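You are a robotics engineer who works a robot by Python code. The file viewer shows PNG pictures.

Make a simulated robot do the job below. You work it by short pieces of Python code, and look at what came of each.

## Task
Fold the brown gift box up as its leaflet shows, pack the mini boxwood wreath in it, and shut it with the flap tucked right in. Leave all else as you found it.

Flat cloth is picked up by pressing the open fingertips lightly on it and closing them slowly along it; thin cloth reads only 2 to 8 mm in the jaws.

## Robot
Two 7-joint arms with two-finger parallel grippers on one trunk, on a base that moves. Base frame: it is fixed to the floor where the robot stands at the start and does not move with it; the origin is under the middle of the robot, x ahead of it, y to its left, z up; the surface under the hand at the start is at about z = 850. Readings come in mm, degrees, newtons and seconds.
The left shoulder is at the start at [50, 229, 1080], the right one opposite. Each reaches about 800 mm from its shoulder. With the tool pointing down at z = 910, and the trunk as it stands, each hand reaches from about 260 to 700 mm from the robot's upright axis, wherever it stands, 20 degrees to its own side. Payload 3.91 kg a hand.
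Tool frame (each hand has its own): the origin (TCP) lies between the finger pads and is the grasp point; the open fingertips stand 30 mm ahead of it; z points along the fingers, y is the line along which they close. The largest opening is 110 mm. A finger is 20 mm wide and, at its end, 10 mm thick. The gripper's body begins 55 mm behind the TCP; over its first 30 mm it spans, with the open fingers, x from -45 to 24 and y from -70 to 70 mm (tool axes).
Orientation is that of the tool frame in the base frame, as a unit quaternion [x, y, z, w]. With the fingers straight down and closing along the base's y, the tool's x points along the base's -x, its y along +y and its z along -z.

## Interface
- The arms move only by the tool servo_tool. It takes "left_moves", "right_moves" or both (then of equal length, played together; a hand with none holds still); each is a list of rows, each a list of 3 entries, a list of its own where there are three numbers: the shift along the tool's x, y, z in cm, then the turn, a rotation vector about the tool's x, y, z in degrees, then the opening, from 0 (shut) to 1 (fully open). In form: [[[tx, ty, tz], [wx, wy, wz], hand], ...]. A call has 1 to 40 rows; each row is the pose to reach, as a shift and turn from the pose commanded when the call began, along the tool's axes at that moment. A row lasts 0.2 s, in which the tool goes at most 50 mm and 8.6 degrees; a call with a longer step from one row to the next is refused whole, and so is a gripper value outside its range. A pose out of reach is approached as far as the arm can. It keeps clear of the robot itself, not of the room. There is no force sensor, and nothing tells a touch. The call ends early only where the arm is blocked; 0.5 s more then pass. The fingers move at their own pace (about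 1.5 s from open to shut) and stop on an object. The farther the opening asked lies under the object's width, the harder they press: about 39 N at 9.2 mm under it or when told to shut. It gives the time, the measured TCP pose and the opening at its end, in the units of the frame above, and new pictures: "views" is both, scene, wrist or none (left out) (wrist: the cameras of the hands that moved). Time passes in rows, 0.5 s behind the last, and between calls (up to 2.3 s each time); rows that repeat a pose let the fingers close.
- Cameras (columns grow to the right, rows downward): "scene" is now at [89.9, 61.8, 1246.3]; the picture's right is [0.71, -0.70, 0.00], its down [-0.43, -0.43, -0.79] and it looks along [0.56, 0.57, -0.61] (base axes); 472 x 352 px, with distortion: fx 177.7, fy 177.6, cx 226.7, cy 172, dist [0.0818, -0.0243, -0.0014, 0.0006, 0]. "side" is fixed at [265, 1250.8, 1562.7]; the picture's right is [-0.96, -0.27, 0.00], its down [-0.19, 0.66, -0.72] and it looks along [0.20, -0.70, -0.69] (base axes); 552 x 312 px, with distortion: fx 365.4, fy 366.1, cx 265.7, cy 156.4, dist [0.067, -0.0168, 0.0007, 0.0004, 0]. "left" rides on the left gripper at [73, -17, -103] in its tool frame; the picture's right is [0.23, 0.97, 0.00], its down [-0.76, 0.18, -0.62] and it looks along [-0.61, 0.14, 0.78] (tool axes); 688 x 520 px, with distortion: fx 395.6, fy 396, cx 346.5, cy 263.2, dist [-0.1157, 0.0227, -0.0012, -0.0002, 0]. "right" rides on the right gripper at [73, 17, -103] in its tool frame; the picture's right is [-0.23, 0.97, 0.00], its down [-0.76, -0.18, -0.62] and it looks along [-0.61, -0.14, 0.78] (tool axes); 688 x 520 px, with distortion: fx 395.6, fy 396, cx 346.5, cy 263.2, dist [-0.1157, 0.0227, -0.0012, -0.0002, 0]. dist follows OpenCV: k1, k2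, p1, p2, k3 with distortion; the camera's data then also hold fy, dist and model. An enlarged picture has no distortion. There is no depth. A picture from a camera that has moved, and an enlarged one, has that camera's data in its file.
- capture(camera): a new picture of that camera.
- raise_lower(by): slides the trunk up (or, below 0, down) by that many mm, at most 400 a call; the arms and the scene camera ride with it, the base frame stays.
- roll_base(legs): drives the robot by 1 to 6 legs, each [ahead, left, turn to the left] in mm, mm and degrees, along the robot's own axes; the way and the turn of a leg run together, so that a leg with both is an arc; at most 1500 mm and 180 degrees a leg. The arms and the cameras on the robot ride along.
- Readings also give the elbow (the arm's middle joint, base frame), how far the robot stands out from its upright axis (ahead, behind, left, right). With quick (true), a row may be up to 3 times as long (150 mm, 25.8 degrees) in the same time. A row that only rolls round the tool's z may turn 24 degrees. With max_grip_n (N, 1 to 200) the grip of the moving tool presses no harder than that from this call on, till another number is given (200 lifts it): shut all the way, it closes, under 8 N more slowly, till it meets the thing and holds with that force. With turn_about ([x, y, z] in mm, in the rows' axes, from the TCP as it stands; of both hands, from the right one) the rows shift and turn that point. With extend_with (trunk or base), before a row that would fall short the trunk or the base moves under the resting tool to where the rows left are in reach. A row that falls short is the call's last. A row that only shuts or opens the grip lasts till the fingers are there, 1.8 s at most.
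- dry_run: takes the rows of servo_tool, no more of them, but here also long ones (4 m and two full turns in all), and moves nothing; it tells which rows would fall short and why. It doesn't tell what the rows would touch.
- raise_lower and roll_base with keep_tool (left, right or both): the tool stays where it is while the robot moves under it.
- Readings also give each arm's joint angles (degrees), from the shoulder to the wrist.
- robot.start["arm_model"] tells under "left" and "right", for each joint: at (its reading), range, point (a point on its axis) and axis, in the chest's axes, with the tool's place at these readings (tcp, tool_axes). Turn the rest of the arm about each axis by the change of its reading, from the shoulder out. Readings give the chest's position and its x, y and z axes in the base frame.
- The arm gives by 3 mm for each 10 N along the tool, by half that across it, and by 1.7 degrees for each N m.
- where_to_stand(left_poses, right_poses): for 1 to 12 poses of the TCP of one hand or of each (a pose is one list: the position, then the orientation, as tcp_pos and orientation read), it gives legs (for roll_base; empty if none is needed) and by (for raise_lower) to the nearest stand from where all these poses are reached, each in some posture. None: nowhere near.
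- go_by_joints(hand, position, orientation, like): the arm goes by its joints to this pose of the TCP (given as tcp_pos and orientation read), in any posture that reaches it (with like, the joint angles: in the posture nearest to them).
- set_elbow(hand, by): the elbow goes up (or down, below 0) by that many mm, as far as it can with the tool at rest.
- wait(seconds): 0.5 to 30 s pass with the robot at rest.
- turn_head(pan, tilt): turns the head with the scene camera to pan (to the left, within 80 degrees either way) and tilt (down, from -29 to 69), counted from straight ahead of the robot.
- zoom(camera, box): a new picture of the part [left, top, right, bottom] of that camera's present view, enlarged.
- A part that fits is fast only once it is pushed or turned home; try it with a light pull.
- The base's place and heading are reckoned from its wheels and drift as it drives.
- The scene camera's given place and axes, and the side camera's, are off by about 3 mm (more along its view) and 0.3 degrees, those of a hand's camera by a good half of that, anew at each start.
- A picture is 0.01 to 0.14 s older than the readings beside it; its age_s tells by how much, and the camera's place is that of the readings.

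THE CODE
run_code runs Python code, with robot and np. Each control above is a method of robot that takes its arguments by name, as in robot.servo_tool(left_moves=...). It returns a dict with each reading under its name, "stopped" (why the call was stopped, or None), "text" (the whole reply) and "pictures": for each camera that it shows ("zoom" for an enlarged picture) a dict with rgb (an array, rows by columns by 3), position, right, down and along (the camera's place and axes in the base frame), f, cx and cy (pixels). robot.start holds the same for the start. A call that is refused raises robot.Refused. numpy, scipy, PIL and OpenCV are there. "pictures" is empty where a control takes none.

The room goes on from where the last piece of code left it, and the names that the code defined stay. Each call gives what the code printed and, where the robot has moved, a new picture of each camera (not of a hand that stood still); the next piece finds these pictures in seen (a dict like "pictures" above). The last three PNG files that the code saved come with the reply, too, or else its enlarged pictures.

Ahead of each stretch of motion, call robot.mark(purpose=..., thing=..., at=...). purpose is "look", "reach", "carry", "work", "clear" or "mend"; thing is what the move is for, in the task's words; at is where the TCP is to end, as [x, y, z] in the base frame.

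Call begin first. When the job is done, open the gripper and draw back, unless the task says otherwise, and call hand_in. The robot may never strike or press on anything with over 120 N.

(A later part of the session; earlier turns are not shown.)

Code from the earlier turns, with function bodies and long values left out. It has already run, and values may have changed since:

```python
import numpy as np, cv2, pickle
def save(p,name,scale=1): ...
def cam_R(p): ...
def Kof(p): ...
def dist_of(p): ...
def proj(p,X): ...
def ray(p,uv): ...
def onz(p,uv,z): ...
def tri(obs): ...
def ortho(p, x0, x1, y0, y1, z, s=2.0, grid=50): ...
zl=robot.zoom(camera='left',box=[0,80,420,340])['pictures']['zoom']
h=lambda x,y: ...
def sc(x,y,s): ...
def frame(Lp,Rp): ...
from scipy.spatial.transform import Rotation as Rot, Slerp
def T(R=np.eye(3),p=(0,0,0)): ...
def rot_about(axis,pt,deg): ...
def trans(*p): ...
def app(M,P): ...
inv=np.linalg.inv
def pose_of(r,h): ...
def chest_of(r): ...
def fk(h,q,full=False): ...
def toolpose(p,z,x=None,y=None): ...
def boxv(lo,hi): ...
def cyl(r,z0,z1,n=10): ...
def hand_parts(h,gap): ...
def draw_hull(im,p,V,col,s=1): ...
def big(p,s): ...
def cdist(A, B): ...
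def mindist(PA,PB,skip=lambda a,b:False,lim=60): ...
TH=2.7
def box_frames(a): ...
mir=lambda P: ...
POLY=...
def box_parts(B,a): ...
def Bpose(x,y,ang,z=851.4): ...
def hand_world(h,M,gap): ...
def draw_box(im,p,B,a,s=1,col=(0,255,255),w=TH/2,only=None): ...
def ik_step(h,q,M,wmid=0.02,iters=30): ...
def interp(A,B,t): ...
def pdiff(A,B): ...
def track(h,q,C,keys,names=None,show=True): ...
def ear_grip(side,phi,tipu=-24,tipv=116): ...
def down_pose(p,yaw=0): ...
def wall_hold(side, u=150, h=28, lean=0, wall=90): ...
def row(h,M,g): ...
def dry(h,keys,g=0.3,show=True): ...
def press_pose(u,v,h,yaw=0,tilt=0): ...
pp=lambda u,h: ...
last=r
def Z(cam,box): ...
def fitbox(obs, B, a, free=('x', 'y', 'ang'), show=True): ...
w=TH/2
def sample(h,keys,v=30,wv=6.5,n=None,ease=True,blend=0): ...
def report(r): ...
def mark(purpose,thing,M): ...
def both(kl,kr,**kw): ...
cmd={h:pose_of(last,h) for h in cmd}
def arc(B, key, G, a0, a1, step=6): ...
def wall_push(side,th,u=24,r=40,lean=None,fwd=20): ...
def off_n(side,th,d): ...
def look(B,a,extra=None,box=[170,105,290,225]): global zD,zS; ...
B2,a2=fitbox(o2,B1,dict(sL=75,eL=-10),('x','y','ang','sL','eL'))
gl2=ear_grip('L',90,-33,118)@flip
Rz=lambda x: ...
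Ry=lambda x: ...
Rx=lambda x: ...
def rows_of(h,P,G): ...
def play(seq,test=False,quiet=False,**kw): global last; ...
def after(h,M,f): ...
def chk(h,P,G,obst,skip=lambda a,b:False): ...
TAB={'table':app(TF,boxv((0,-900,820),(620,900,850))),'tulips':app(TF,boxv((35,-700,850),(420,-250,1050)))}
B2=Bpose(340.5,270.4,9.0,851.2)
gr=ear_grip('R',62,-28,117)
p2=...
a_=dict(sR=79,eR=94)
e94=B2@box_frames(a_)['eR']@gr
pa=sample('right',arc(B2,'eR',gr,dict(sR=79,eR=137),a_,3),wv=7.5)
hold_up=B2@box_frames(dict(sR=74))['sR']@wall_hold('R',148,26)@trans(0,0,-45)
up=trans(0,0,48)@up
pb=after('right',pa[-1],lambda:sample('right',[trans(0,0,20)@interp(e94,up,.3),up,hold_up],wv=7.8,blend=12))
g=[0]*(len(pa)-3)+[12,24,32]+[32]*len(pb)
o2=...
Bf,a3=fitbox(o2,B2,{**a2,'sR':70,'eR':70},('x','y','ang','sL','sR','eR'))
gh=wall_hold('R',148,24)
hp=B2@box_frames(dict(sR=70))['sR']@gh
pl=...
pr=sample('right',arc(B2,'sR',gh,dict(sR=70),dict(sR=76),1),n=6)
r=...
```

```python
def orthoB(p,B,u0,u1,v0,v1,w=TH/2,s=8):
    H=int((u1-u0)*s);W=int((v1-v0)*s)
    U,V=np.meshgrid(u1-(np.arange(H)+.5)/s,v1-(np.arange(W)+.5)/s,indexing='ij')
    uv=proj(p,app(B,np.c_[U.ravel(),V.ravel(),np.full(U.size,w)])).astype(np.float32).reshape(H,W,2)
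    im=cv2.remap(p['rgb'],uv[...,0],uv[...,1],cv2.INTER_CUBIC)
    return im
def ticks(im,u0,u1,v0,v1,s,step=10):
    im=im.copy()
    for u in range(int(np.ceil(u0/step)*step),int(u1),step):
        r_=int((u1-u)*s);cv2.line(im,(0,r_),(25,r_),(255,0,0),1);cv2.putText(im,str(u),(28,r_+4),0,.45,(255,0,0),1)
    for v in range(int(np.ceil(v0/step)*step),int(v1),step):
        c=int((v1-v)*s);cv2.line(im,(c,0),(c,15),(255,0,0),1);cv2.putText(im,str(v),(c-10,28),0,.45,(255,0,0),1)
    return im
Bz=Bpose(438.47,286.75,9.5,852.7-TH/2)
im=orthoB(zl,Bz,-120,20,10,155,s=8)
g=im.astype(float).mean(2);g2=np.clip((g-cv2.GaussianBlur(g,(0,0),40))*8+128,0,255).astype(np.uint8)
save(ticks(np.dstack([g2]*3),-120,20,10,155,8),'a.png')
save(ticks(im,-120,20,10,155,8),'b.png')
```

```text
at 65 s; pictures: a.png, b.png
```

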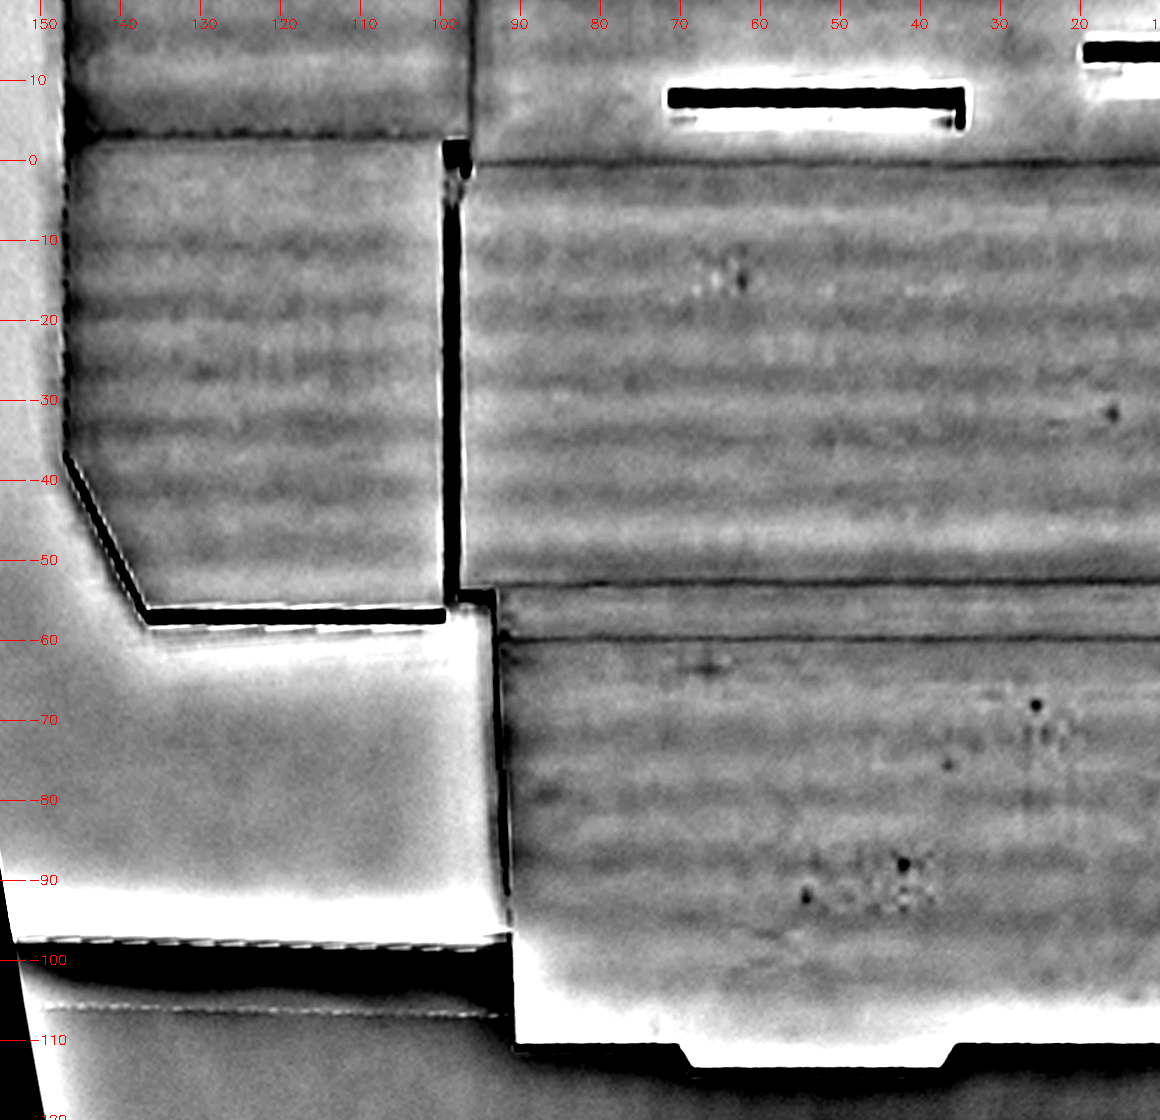

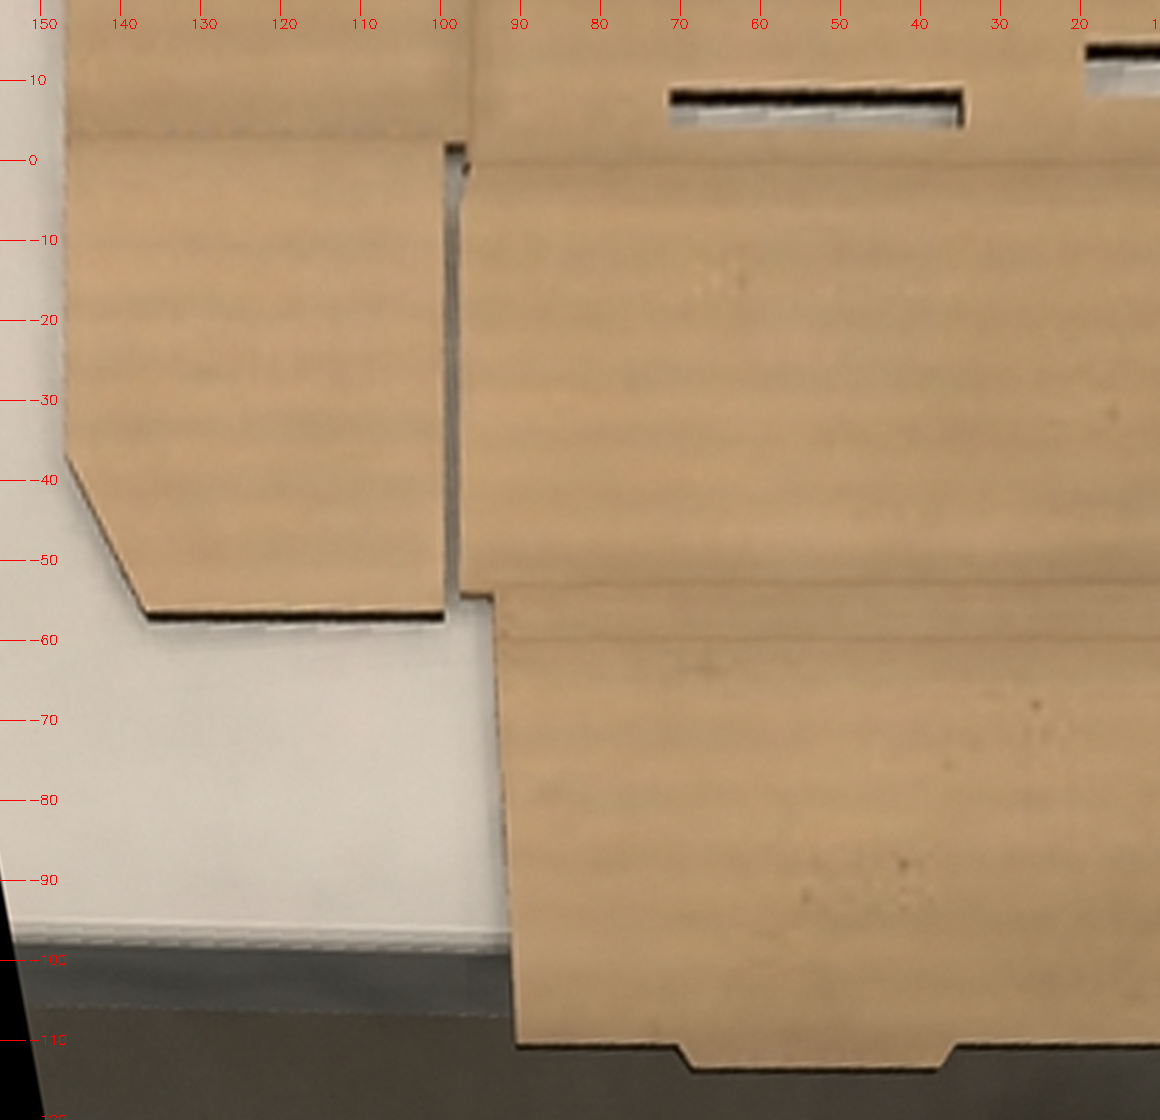

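```python
def box_frames(a):
    g=lambda k:a.get(k,0.)
    F={'base':np.eye(4)}
    F['sL']=rot_about((1,0,0),(0,96,0),g('sL'));F['sR']=rot_about((-1,0,0),(0,-96,0),g('sR'))
    F['eL']=F['sL']@rot_about((0,1,0),(3.0,0,0),g('eL'));F['eR']=F['sR']@rot_about((0,1,0),(3.0,0,0),g('eR'))
    F['fw']=rot_about((0,1,0),(-0.3,0,0),g('fw'))
    F['st']=F['fw']@rot_about((0,1,0),(-52.8,0,0),g('st'))
    F['iw']=F['st']@rot_about((0,1,0),(-59.8,0,0),g('iw'))
    F['bk']=rot_about((0,-1,0),(183,0,0),g('bk'))
    F['lid']=F['bk']@rot_about((0,-1,0),(237,0,0),g('lid'))
    F['fl']=F['lid']@rot_about((0,-1,0),(409,0,0),g('fl'))
    return F
POLY['st']=[(-52.8,-93.3),(-52.8,93.3),(-59.8,93),(-59.8,-93)]
POLY['iw'][0]=(-59.8,-93);POLY['iw'][1]=(-59.8,93)
def tipv(gap=0,which=(1,-1)):
    g=gap/2;out=[]
    for s in which: out+=[boxv((-10,s*g,6),(10,s*(g+10),25)),boxv((-10,s*g,25),(10,s*(g+6.5),30))]
    return np.concatenate(out)
def touch(R,c,n,V,soft=2.):
    # put the tip V (turned by R) against the plane through c with outer normal n
    W=V@R.T;d=W@n;wt=np.exp(-(d-d.min())/soft);q=(W*wt[:,None]).sum(0)/wt.sum();q+=n*(d.min()-q@n)
    return T(R,c-q)
def aim(yaw,pitch_down,roll):
    # z: yaw from +u, tilted down; roll 0: camera to the left of the pointing direction
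    R=Rot.from_euler('ZY',[yaw,pitch_down],degrees=True).as_matrix()@np.c_[(0,1,0),(0,0,1),(1,0,0)]
    return R@Rz(roll)[:3,:3]
def fw_push(th,r=41):
    t=np.clip(th/88,0,1)
    R=aim(np.interp(t,[0,1],[-52,-14]),np.interp(th,[-20,0,88],[-8,-8,46]),np.interp(t,[0,1],[-55,-12]))
    F=box_frames(dict(fw=th))['fw'];c=app(F,(-r,np.interp(t,[0,1],[62,18]),-TH/2))[0]
    return touch(R,c,-F[:3,2],tipv())
RH=lambda s:hand_world('right',box_frames(dict(sR=s))['sR']@gh,3)
TB={k:app(inv(B2),v) for k,v in TAB.items()}
for th in (-15,0,15,30,45,60,75,88):
    M=fw_push(th);H=hand_world('left',M,0);bp=box_parts(np.eye(4),dict(sL=74,sR=70,eL=75,eR=70,fw=max(th,0)))
    print(th,M[:3,3].round(),mindist({k:v for k,v in H.items() if 'tip' not in k},bp),mindist(H,TB),mindist(H,RH(89)))
C=inv(B2)@chest_of(last)
track('left',last['left_joint angles'],C,[trans(0,0,50)@box_frames(dict(sL=82,eL=90))['eL']@gl2,fw_push(-15)@trans(0,0,-70)]+[fw_push(t) for t in (-15,0,30,60,88)]);
```

```text
-15 [-49.  76. -28.] (np.float64(8.2), 'f+base', 'fw') (np.float64(15.6), 'f+tip', 'table') (60, None, None)
0 [-55.  80. -19.] (np.float64(0.0), 'f+base', 'fw') (np.float64(21.4), 'f+tip', 'table') (60, None, None)
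15 [-57.  72.  -5.] (np.float64(0.0), 'f+base', 'fw') (np.float64(22.0), 'f+tip', 'table') (60, None, None)
30 [-57.  65.  10.] (np.float64(0.0), 'f+base', 'st') (np.float64(22.0), 'f+tip', 'table') (60, None, None)
45 [-54.  55.  25.] (np.float64(0.2), 'body', 'iw') (np.float64(26.0), 'f+tip', 'table') (60, None, None)
60 [-48.  41.  40.] (np.float64(3.3), 'body', 'iw') (np.float64(28.9), 'f-tip', 'table') (60, None, None)
75 [-39.  28.  51.] (np.float64(6.4), 'f+base', 'iw') (np.float64(29.5), 'f-tip', 'table') (60, None, None)
88 [-29.  18.  56.] (np.float64(9.0), 'f+base', 'iw') (np.float64(29.9), 'f-tip', 'table') (60, None, None)
l 0 [ 98  31 -89 106 100 -85 -14] margin 29 err 0.0 elbow [-90. 380. 277.]
l 1 [-31  27  -9 120 -48  34  31] margin 24 err 0.0 elbow [-486.  379.  -12.]
l 2 [-17  26 -21 117 -54  23  37] margin 27 err 0.0 elbow [-427.  370.  -38.]
l 3 [-18  28 -21 119 -54  22  38] margin 24 err 0.0 elbow [-430.  379.  -33.]
l 4 [ 21  52 -69 138 -34 -40  24] margin 6 err 0.0 elbow [-283.  473.   48.]
l 5 [ 40  35 -74 143  -3 -83  -3] margin 1 err 0.0 elbow [-188.  400.   38.]
l 6 [  56   20  -71  132   22 -107   -6] margin 8 err 0.0 elbow [-113.  323.   74.]
at 65 s; pictures: none, as the robot has not moved
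```

```python
RV=np.c_[(0,1,0),(1,0,0),(0,0,-1)].astype(float)   # fingers down, closing along u, camera to the left
def tiltR(alpha,lean): return Ry(-alpha)[:3,:3]@Rx(-lean)[:3,:3]@RV
R1=aim(-55,-20,-50);R2=tiltR(40,26)
print(R2.round(2),pdiff(T(R1),T(R2)))
def fw_push(th,r=42):
    t=np.clip(th/88,0,1)
    R=interp(T(R1),T(R2),t)[:3,:3]
    F=box_frames(dict(fw=th))['fw'];c=app(F,(-r,np.interp(t,[0,1],[62,12]),-TH/2))[0]
    return touch(R,c,-F[:3,2],tipv())
for th in (-15,0,15,30,45,60,75,88):
    M=fw_push(th);H=hand_world('left',M,0);bp=box_parts(np.eye(4),dict(sL=74,sR=70,eL=75,eR=70,fw=max(th,0)))
    print(th,M[:3,3].round(),mindist({k:v for k,v in H.items() if 'tip' not in k},bp),mindist(H,TB),mindist(H,RH(89)))
def roll_state(beta,fw=89): return dict(sL=80,sR=89,eL=90,eR=90,fw=fw,st=beta*.53,iw=beta*.47)
def roll_pose(beta):
    al=np.interp(beta,[0,40,80,100,135,180],[40,36,27,20,2,0]);ln=np.interp(beta,[0,60,120,180],[26,16,4,0])
    r2=np.interp(beta,[0,15,45,80,135,165,180],[-4,12,27,31,33,35,35]);R=tiltR(al,ln)
    F=box_frames(roll_state(beta))['iw'];c=app(F,(-59.8-r2,np.interp(beta,[0,90],[10,3]),-TH/2))[0]
    M=touch(R,c,-F[:3,2],tipv(0,(1,)))      # pose of a shut hand whose far finger touches
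    # open so that the near finger's pad edge is at the front wall
    ue=app(M,[(-10,0,30),(10,0,30)])[:,0].max();ut=np.interp(beta,[0,50,85,180],[-14,-10,-3.5,-3.0])
    gap=max(0,(ue-ut)/R[0,1])
    return M@trans(0,-gap/2,0),gap
for b in (0,15,30,45,60,75,90,105,120,135,150,160,170,180):
    M,g=roll_pose(b);H=hand_world('left',M,g);bp=box_parts(np.eye(4),roll_state(b))
    print(b,M[:3,3].round(1),round(g,1),'A tip',app(M,(0,-g/2,30)).round(0),mindist({k:v for k,v in H.items() if k!='f+tip'},bp),mindist(H,RH(89)))
track('left',last['left_joint angles'],C,[trans(0,0,50)@box_frames(dict(sL=82,eL=90))['eL']@gl2,fw_push(-15)@trans(0,0,-70)]+[fw_push(t) for t in (-15,0,30,60,88)]+[roll_pose(b)[0] for b in (45,90,135,180)]);
```

```text
[[ 0.28  0.77  0.58]
 [ 0.9   0.   -0.44]
 [-0.34  0.64 -0.69]] (np.float64(0.0), np.float64(67.77090886209683))
-15 [-50.  80. -33.] (np.float64(12.9), 'f+base', 'fw') (np.float64(18.0), 'f+tip', 'table') (60, None, None)
0 [-53.  80. -23.] (np.float64(2.8), 'f+base', 'fw') (np.float64(21.3), 'f+tip', 'table') (60, None, None)
15 [-55.  73.  -8.] (np.float64(1.2), 'f+base', 'fw') (np.float64(21.8), 'f+tip', 'table') (60, None, None)
30 [-53.  66.   7.] (np.float64(0.4), 'f+base', 'st') (np.float64(21.0), 'f+tip', 'table') (60, None, None)
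45 [-51.  56.  23.] (np.float64(0.5), 'f+base', 'st') (np.float64(24.9), 'f+tip', 'table') (60, None, None)
60 [-47.  41.  41.] (np.float64(0.0), 'body', 'iw') (np.float64(31.3), 'f-tip', 'table') (60, None, None)
75 [-38.  27.  53.] (np.float64(0.0), 'body', 'iw') (np.float64(32.5), 'f-tip', 'table') (60, None, None)
88 [-28.  16.  59.] (np.float64(6.3), 'f+base', 'iw') (np.float64(31.6), 'f-tip', 'table') (60, None, None)
0 [-30.9  14.   69.6] 8.4 A tip [[-17.   1.  46.]] (np.float64(6.7), 'f+base', 'iw') (60, None, None)
15 [-28.1  11.6  87.2] 11.0 A tip [[-15.  -0.  62.]] (np.float64(11.0), 'f-tip', 'st') (60, None, None)
30 [-23.    9.3  92.6] 19.2 A tip [[-14.  -1.  64.]] (np.float64(11.0), 'f-tip', 'st') (60, None, None)
45 [-15.7   7.1  93.9] 31.1 A tip [[-12.  -2.  62.]] (np.float64(9.5), 'f-tip', 'fw') (60, None, None)
60 [-8.9  4.9 90. ] 37.0 A tip [[-10.  -3.  56.]] (np.float64(5.6), 'f-tip', 'fw') (60, None, None)
75 [-2.4  2.9 85.4] 40.3 A tip [[-6. -4. 50.]] (np.float64(2.9), 'f-tip', 'fw') (60, None, None)
90 [ 3.   1.5 79.6] 41.3 A tip [[-4. -4. 44.]] (np.float64(1.1), 'f-tip', 'fw') (np.float64(54.4), 'body', 'cam')
105 [ 6.9  1.8 73.6] 41.0 A tip [[-4. -2. 39.]] (np.float64(1.1), 'f-tip', 'fw') (np.float64(50.6), 'body', 'cam')
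120 [10.4  2.4 67.9] 38.3 A tip [[-3.  0. 35.]] (np.float64(1.1), 'f-tip', 'fw') (np.float64(43.4), 'side', 'cam')
135 [12.7  2.7 62.1] 33.9 A tip [[-3.  1. 32.]] (np.float64(1.0), 'f-tip', 'fw') (np.float64(32.0), 'side', 'cam')
150 [10.3  3.1 54. ] 28.4 A tip [[-3.  2. 24.]] (np.float64(1.1), 'f-tip', 'fw') (np.float64(31.9), 'side', 'cam')
160 [ 8.1  3.2 49.1] 23.4 A tip [[-3.  3. 19.]] (np.float64(1.1), 'f-base', 'fw') (np.float64(32.3), 'side', 'cam')
170 [ 5.5  3.2 44.9] 17.6 A tip [[-3.  3. 15.]] (np.float64(0.8), 'f-base', 'fw') (np.float64(33.8), 'side', 'cam')
180 [ 2.4  3.  39.3] 10.9 A tip [[-3.  3.  9.]] (np.float64(0.4), 'f+base', 'iw') (np.float64(36.8), 'side', 'cam')
l 0 [ 98  31 -89 106 100 -85 -14] margin 29 err 0.0 elbow [-90. 380. 277.]
l 1 [-24  26 -13 105 -28  49   8] margin 38 err 0.0 elbow [-460.  371.  -27.]
l 2 [-15  23 -21 107 -32  39  10] margin 37 err 0.0 elbow [-420.  352.  -47.]
l 3 [-16  24 -21 109 -32  37  11] margin 34 err 0.0 elbow [-422.  357.  -44.]
l 4 [  5  51 -48 130 -39  -8  29] margin 14 err 0.0 elbow [-331.  469.   30.]
l 5 [ 51  51 -82 141   5 -49   8] margin 3 err 0.0 elbow [-196.  467.  107.]
l 6 [ 70  35 -82 135  35 -77   1] margin 8 err 0.0 elbow [-111.  396.  148.]
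l 7 [ 79  27 -79 129  50 -87   2] margin 15 err 0.0 elbow [-82. 361. 186.]
l 8 [ 84  22 -81 116  64 -89   1] margin 25 err 0.0 elbow [-69. 332. 208.]
l 9 [ 88  17 -85  97  87 -91  -9] margin 23 err 0.0 elbow [-60. 305. 229.]
l 10 [ 88  15 -89  97  88 -90  -8] margin 24 err 0.0 elbow [-59. 297. 228.]
at 65 s; pictures: none, as the robot has not moved
```

```python
R2=tiltR(47,28)
def fw_push(th,r=42):
    t=np.clip(th/88,0,1)
    R=interp(T(R1),T(R2),t**1.6)[:3,:3]
    F=box_frames(dict(fw=th))['fw'];c=app(F,(-r,np.interp(t,[0,1],[62,14]),-TH/2))[0]
    return touch(R,c,-F[:3,2],tipv())
print([mindist({k:v for k,v in hand_world('left',fw_push(th),0).items() if 'tip' not in k},box_parts(np.eye(4),dict(sL=74,sR=70,eL=75,eR=70,fw=th)))[0] for th in (0,15,30,45,60,75,88)])
a_=dict(sL=82,eL=96)
pa=sample('left',arc(B2,'eL',gl2,dict(sL=82,eL=143),a_,3),wv=7.5)
up=B2@trans(0,4,46)@box_frames(dict(sL=82,eL=88))['eL']@gl2
under=B2@trans(0,0,-10)@fw_push(0)
out=under@trans(0,0,-72);out[2,3]-=0
mid=interp(up,out,.55);mid[:3,3]=app(B2,(-75,165,70))[0]
out[:3,3]=app(B2,(-95,160,-32))[0]
pb=after('left',pa[-1],lambda:sample('left',[trans(0,0,22)@interp(pa[-1],up,.3),up,mid,out,under],v=32,wv=7.5,blend=10))
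g=[0]*(len(pa)-3)+[12,24,32]+[32]*4+[20,10]+[0]*(len(pb)-6)
st=dict(sL=74,sR=70,eL=76,eR=70)
chk('left',pb,g[len(pa):],{**TAB,**box_parts(B2,st)})
pr=sample('right',arc(B2,'sR',gh,dict(sR=76),dict(sR=71),1),n=6)
pc=after('left',pb[-1],lambda:sample('left',[B2@fw_push(t) for t in range(0,89,2)],v=11,wv=6))
print(len(pa),len(pb),len(pc))
play({'left':(pa+pb+pc,g+[0]*len(pc)),'right':(pr,0)},test=True)
```

```text
[np.float64(2.8), np.float64(3.7), np.float64(3.7), np.float64(3.7), np.float64(3.2), np.float64(0.0), np.float64(8.6)]
left [0, 0, 13, 15, 11, 14, 24, 33, 44, 56, 60, 53, 46, 41, 37, 37, 39, 21, 7, 8, 8] (np.float64(0.0), 'f-tip', 'eL')
9 21 15
dry: 45 rows; left hand would fall short: row 17 (row 17: joint 4 at its end (1 is at the shoulder); short by 6.0 mm and 3.0 degrees; another posture of the arm reaches the last pose; with extend_with the robot looks for a place from which the rows are in reach)
at 65 s; pictures: scene, side
```

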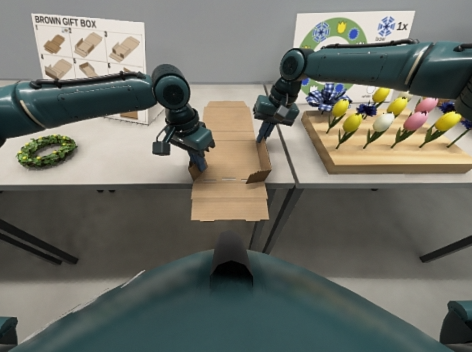

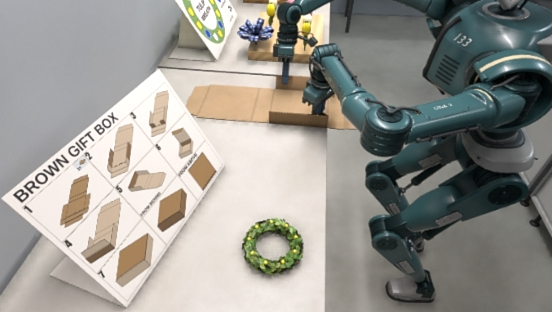

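```python
def fw_push(th,r=42):
    t=np.clip(th/88,0,1)
    R=interp(T(R1),T(R2),0.88*t**1.7)[:3,:3]
    F=box_frames(dict(fw=th))['fw'];c=app(F,(-r,np.interp(t,[0,1],[62,14]),-TH/2))[0]
    return touch(R,c,-F[:3,2],tipv())
print([mindist({k:v for k,v in hand_world('left',fw_push(th),0).items() if 'tip' not in k},box_parts(np.eye(4),dict(sL=74,sR=70,eL=75,eR=70,fw=th))) for th in (45,60,68,75,82,88)])
mid=interp(up,out,.5);mid[:3,3]=app(B2,(-35,175,62))[0]
out[:3,3]=app(B2,(-82,165,-30))[0]
m2=interp(up,out,.8);m2[:3,3]=app(B2,(-68,178,18))[0]
pb=after('left',pa[-1],lambda:sample('left',[trans(0,0,22)@interp(pa[-1],up,.3),up,mid,m2,out,under@trans(0,0,-25),under],v=32,wv=7.5,blend=10))
g=[0]*(len(pa)-3)+[12,24,32]+[32]*4+[20,10]+[0]*(len(pb)-6)
chk('left',pb,g[len(pa):],{**TAB,**box_parts(B2,st)})
pc=after('left',pb[-1],lambda:sample('left',[B2@fw_push(t) for t in range(0,89,2)],v=11,wv=6))
play({'left':(pa+pb+pc,g+[0]*len(pc)),'right':(pr,0)},test=True)
```

```text
[(np.float64(4.5), 'f+base', 'st'), (np.float64(4.9), 'f+base', 'fw'), (np.float64(4.7), 'body', 'iw'), (np.float64(4.9), 'body', 'iw'), (np.float64(7.7), 'f+base', 'st'), (np.float64(9.2), 'f+base', 'iw')]
left [0, 0, 12, 12, 9, 7, 12, 19, 30, 41, 39, 37, 36, 38, 40, 44, 43, 22, 15, 11, 8] (np.float64(0.0), 'f-tip', 'eL')
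dry: 44 rows; every row is in reach
at 65 s; pictures: scene, side
```

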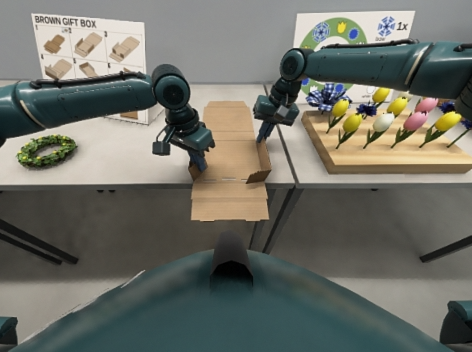

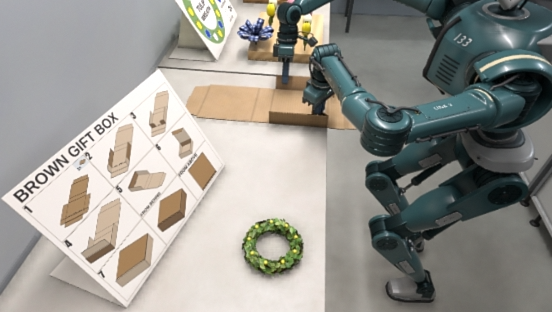

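```python
mark('reach','brown gift box',pb[-1])
r=play({'left':(pa+pb,g),'right':(pr,0)})
look(B2,dict(sL=73,sR=71,eL=75,eR=70))
```

```text
left tcp [275.9 342.7 816. ] off [ 0.2  1.6 -2.1] ang 0.2 gap 0.0 q [  40   50 -101  106   62   56  -61] el [ 46 695 924]
right tcp [503.5 181.3 903.8] off [-0.9 -0.1  1.5] ang 0.1 gap 2.2 q [ 101   28 -110   71  120  -67   35] el [ 304  -90 1134]
t 71.7 chest z 1087.8 stopped None
at 72 s; pictures: scene, right, left, side, a.png, b.png
```

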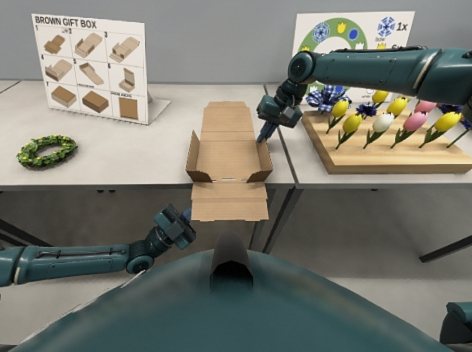

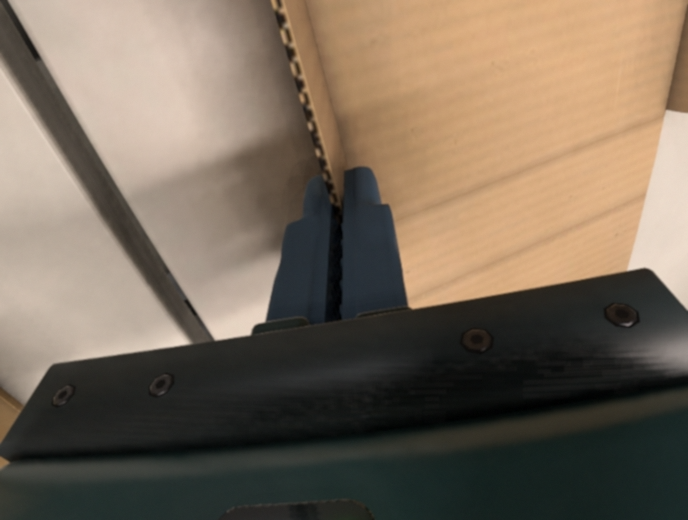

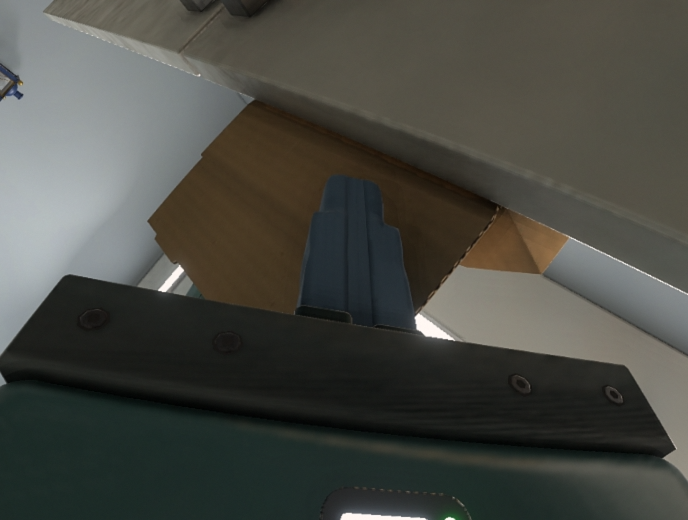

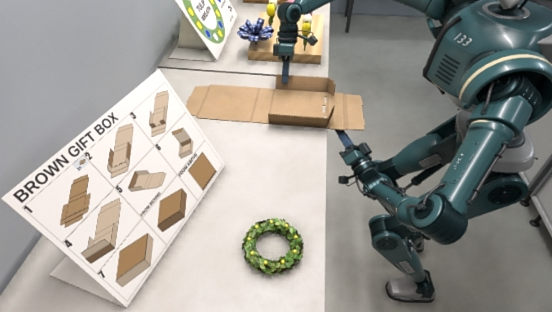

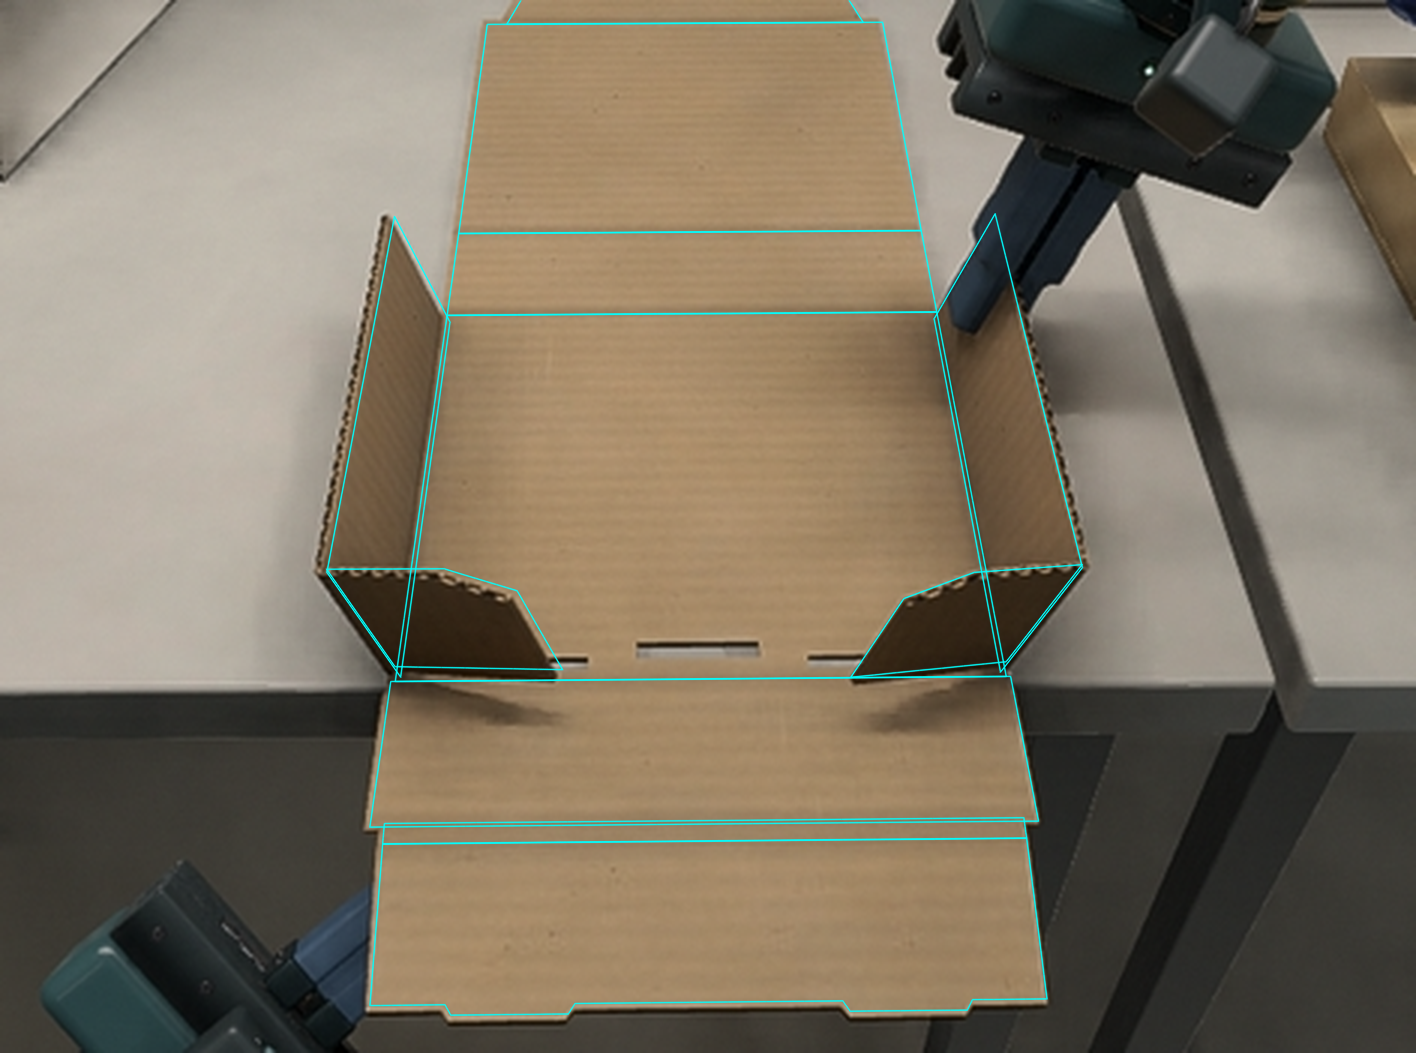

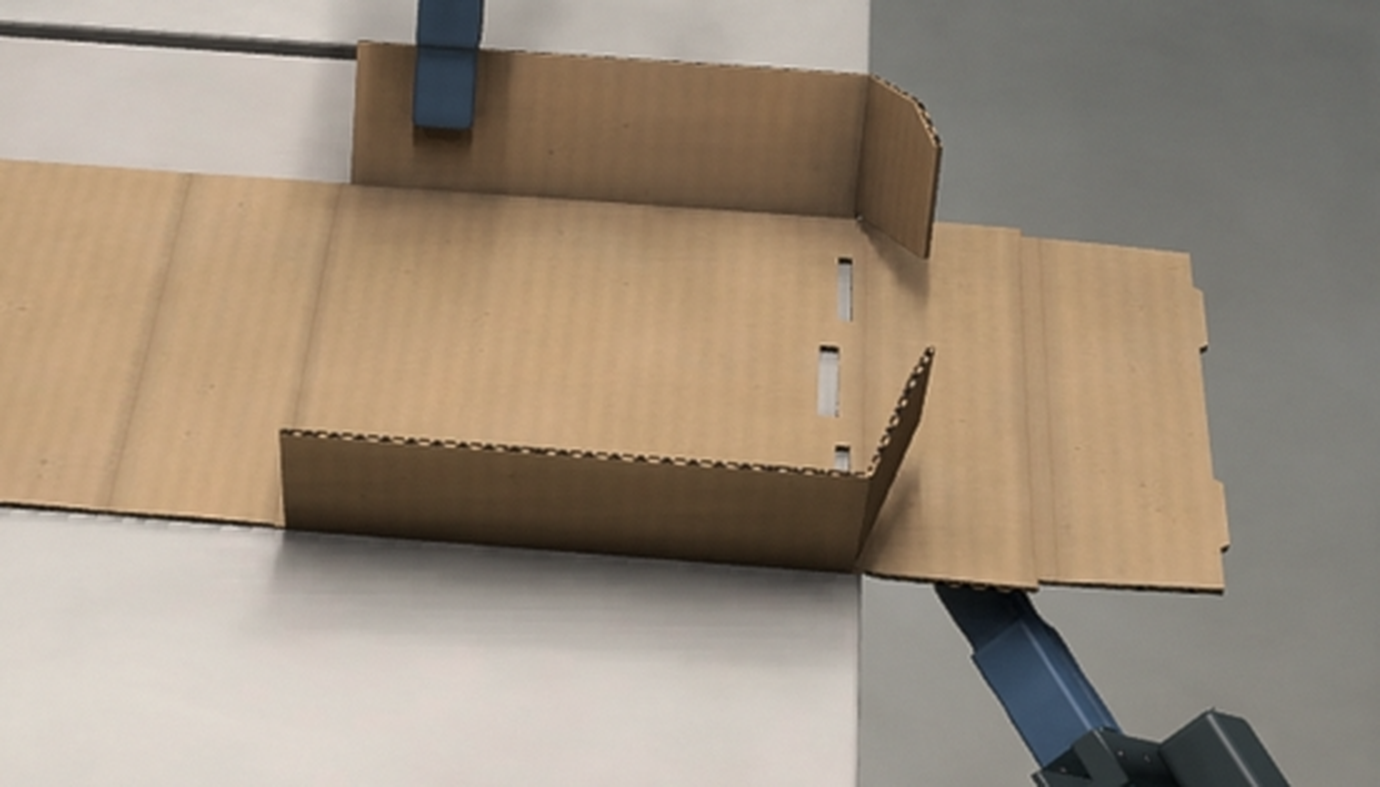

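```python
pc=sample('left',[B2@fw_push(t) for t in range(0,27,2)],v=11,wv=6)
mark('work','brown gift box',B2@fw_push(88))
r=play({'left':(pc,0)})
look(B2,dict(sL=73,sR=71,eL=75,eR=70,fw=26))
```

```text
left tcp [279.3 330.1 847.3] off [ 0.7  1.5 -1.8] ang 0.1 gap 0.0 q [ 43  54 -98 118  74  44 -74] el [ 39 706 940]
right tcp [503.5 180.8 903.9] off [-0.9 -0.6  1.6] ang 0.2 gap 2.2 q [ 101   28 -110   71  120  -68   35] el [ 303  -90 1136]
t 73.4 chest z 1085.2 stopped None
at 73 s; pictures: scene, left, side, a.png, b.png
```

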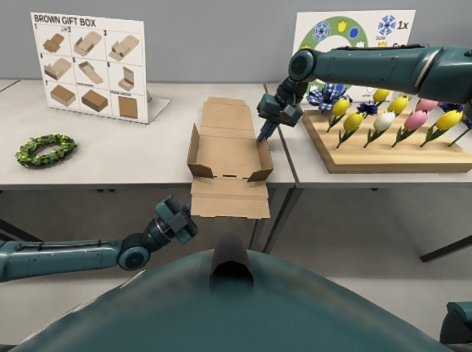

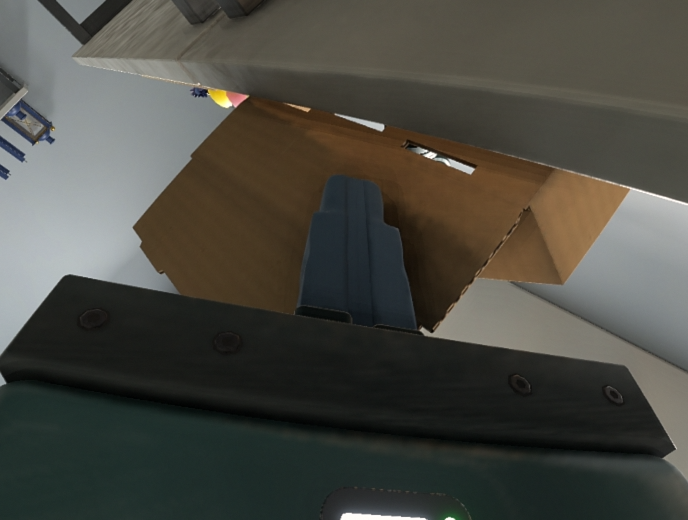

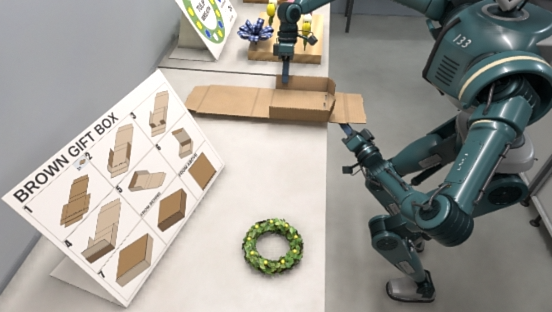

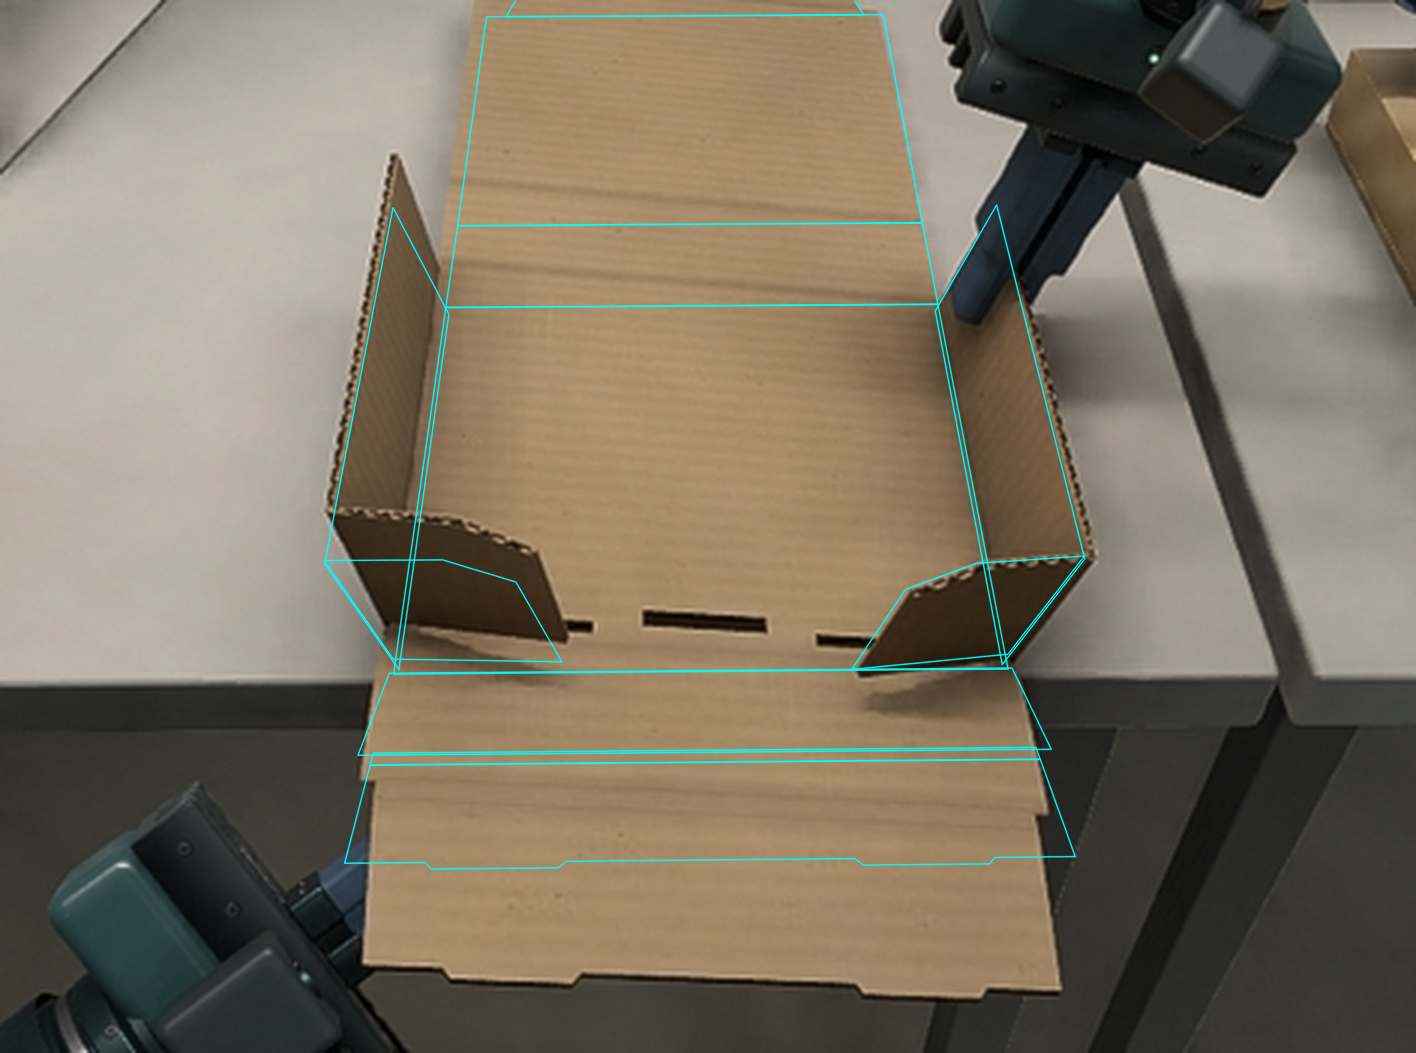

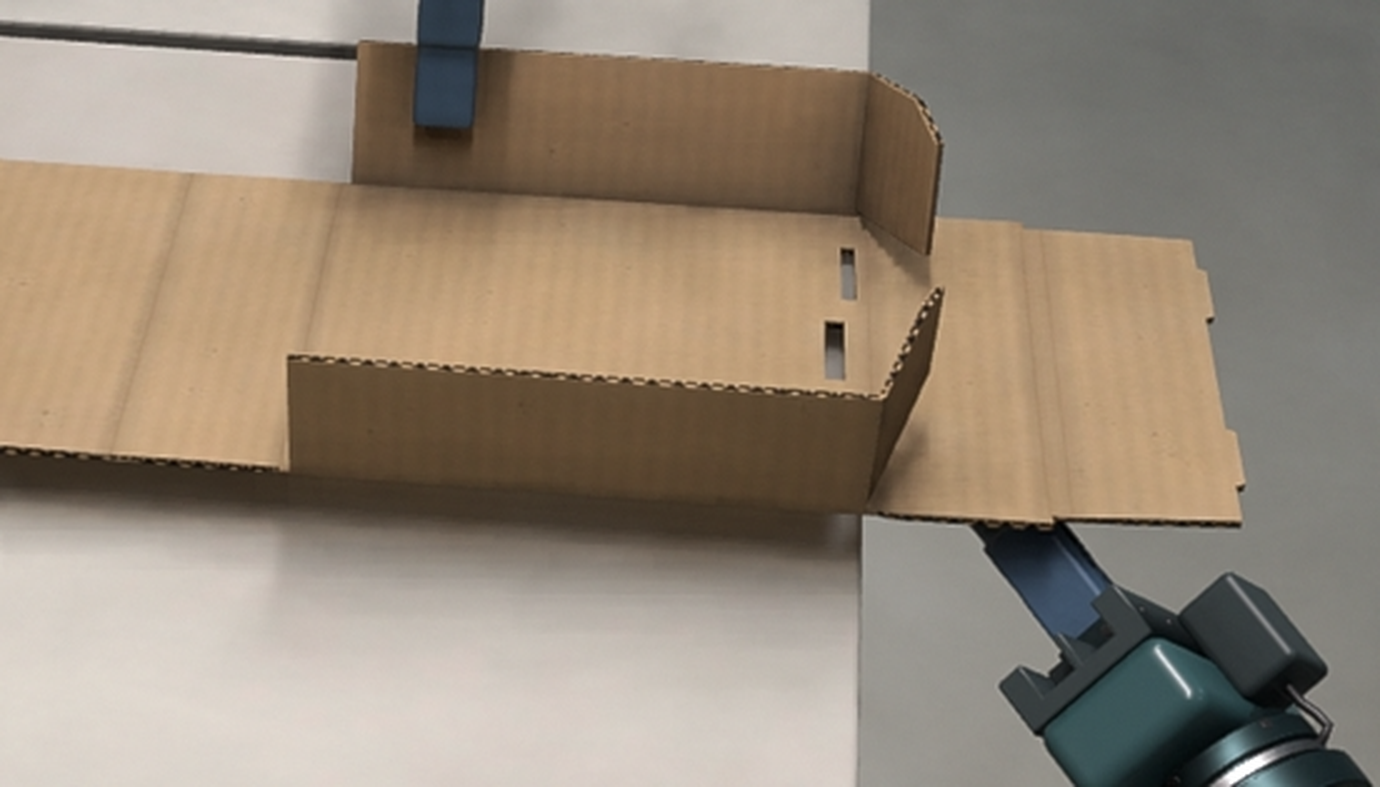

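```python
def straddle(vout,gap,u=115,h=-2.6):
    return down_pose((u,vout+gap/2,h+30))
S1=straddle(-116,110)
pl=sample('left',[B2@fw_push(t) for t in (18,10,2)]+[B2@trans(0,0,-4)@fw_push(0)],v=12)
k=[cmd['right']]*3
ks=[];gs=[]
c0=inv(B2)@cmd['right']
for t in np.linspace(0,1,9)[1:]:
    gg=3+107*t;R=interp(c0,S1,min(1,t*1.25))[:3,:3]
    pad=np.array([148-33*t,np.interp(t,[0,.25,1],[-105.3,-113,-118]),np.interp(t,[0,.4,1],[22,20,14])])  # outer finger's pad tip
    M=T(R);M[:3,3]=pad-R@np.array([0,-gg/2,30]);ks.append(B2@M);gs.append(gg)
ks+=[B2@straddle(-117,110,h=6),B2@straddle(-116,110,h=0.5),B2@S1];gs+=[110]*3
gs=[0,0,10]+gs
print([round(float(app(inv(B2)@M,(0,-g_/2,30))[0][1]),1) for M,g_ in zip(ks,gs[3:])])
chk('right',ks,gs[3:],box_parts(B2,dict(sL=73,sR=67,eL=75,eR=70)))
print(mindist(hand_world('right',B2@S1,110),TAB,lambda a,b:b=='table'))
if play({'left':(pl,0),'right':(k+ks,gs)},test=True):
    mark('mend','brown gift box',B2@S1)
    r=play({'left':(pl,0),'right':(k+ks,gs)})
    look(B2,dict(sL=73,sR=71,eL=75,eR=70,fw=0))
```

```text
[-109.2, -113.0, -113.8, -114.7, -115.5, -116.3, -117.2, -118.0, -117.0, -116.0, -116.0]
right [0, 1, 1, 0, 0, 0, 0, 0, 0, 0, 0] (np.float64(0.0), 'f-tip', 'sR')
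(60, None, None)
dry: 14 rows; every row is in reach
left tcp [275.2 341.2 823.5] off [-0.5  0.1 -0.6] ang 0.3 gap 0.0 q [  41   51 -101  108   63   55  -62] el [ 43 693 927]
right tcp [462.  227.4 883.9] off [-1.6 -0.7  5.3] ang 0.4 gap 109.8 q [ 105   14 -118   75  112  -72   53] el [ 314  -18 1156]
t 76.4 chest z 1086.6 stopped None
at 76 s; pictures: scene, right, left, side, a.png, b.png
```

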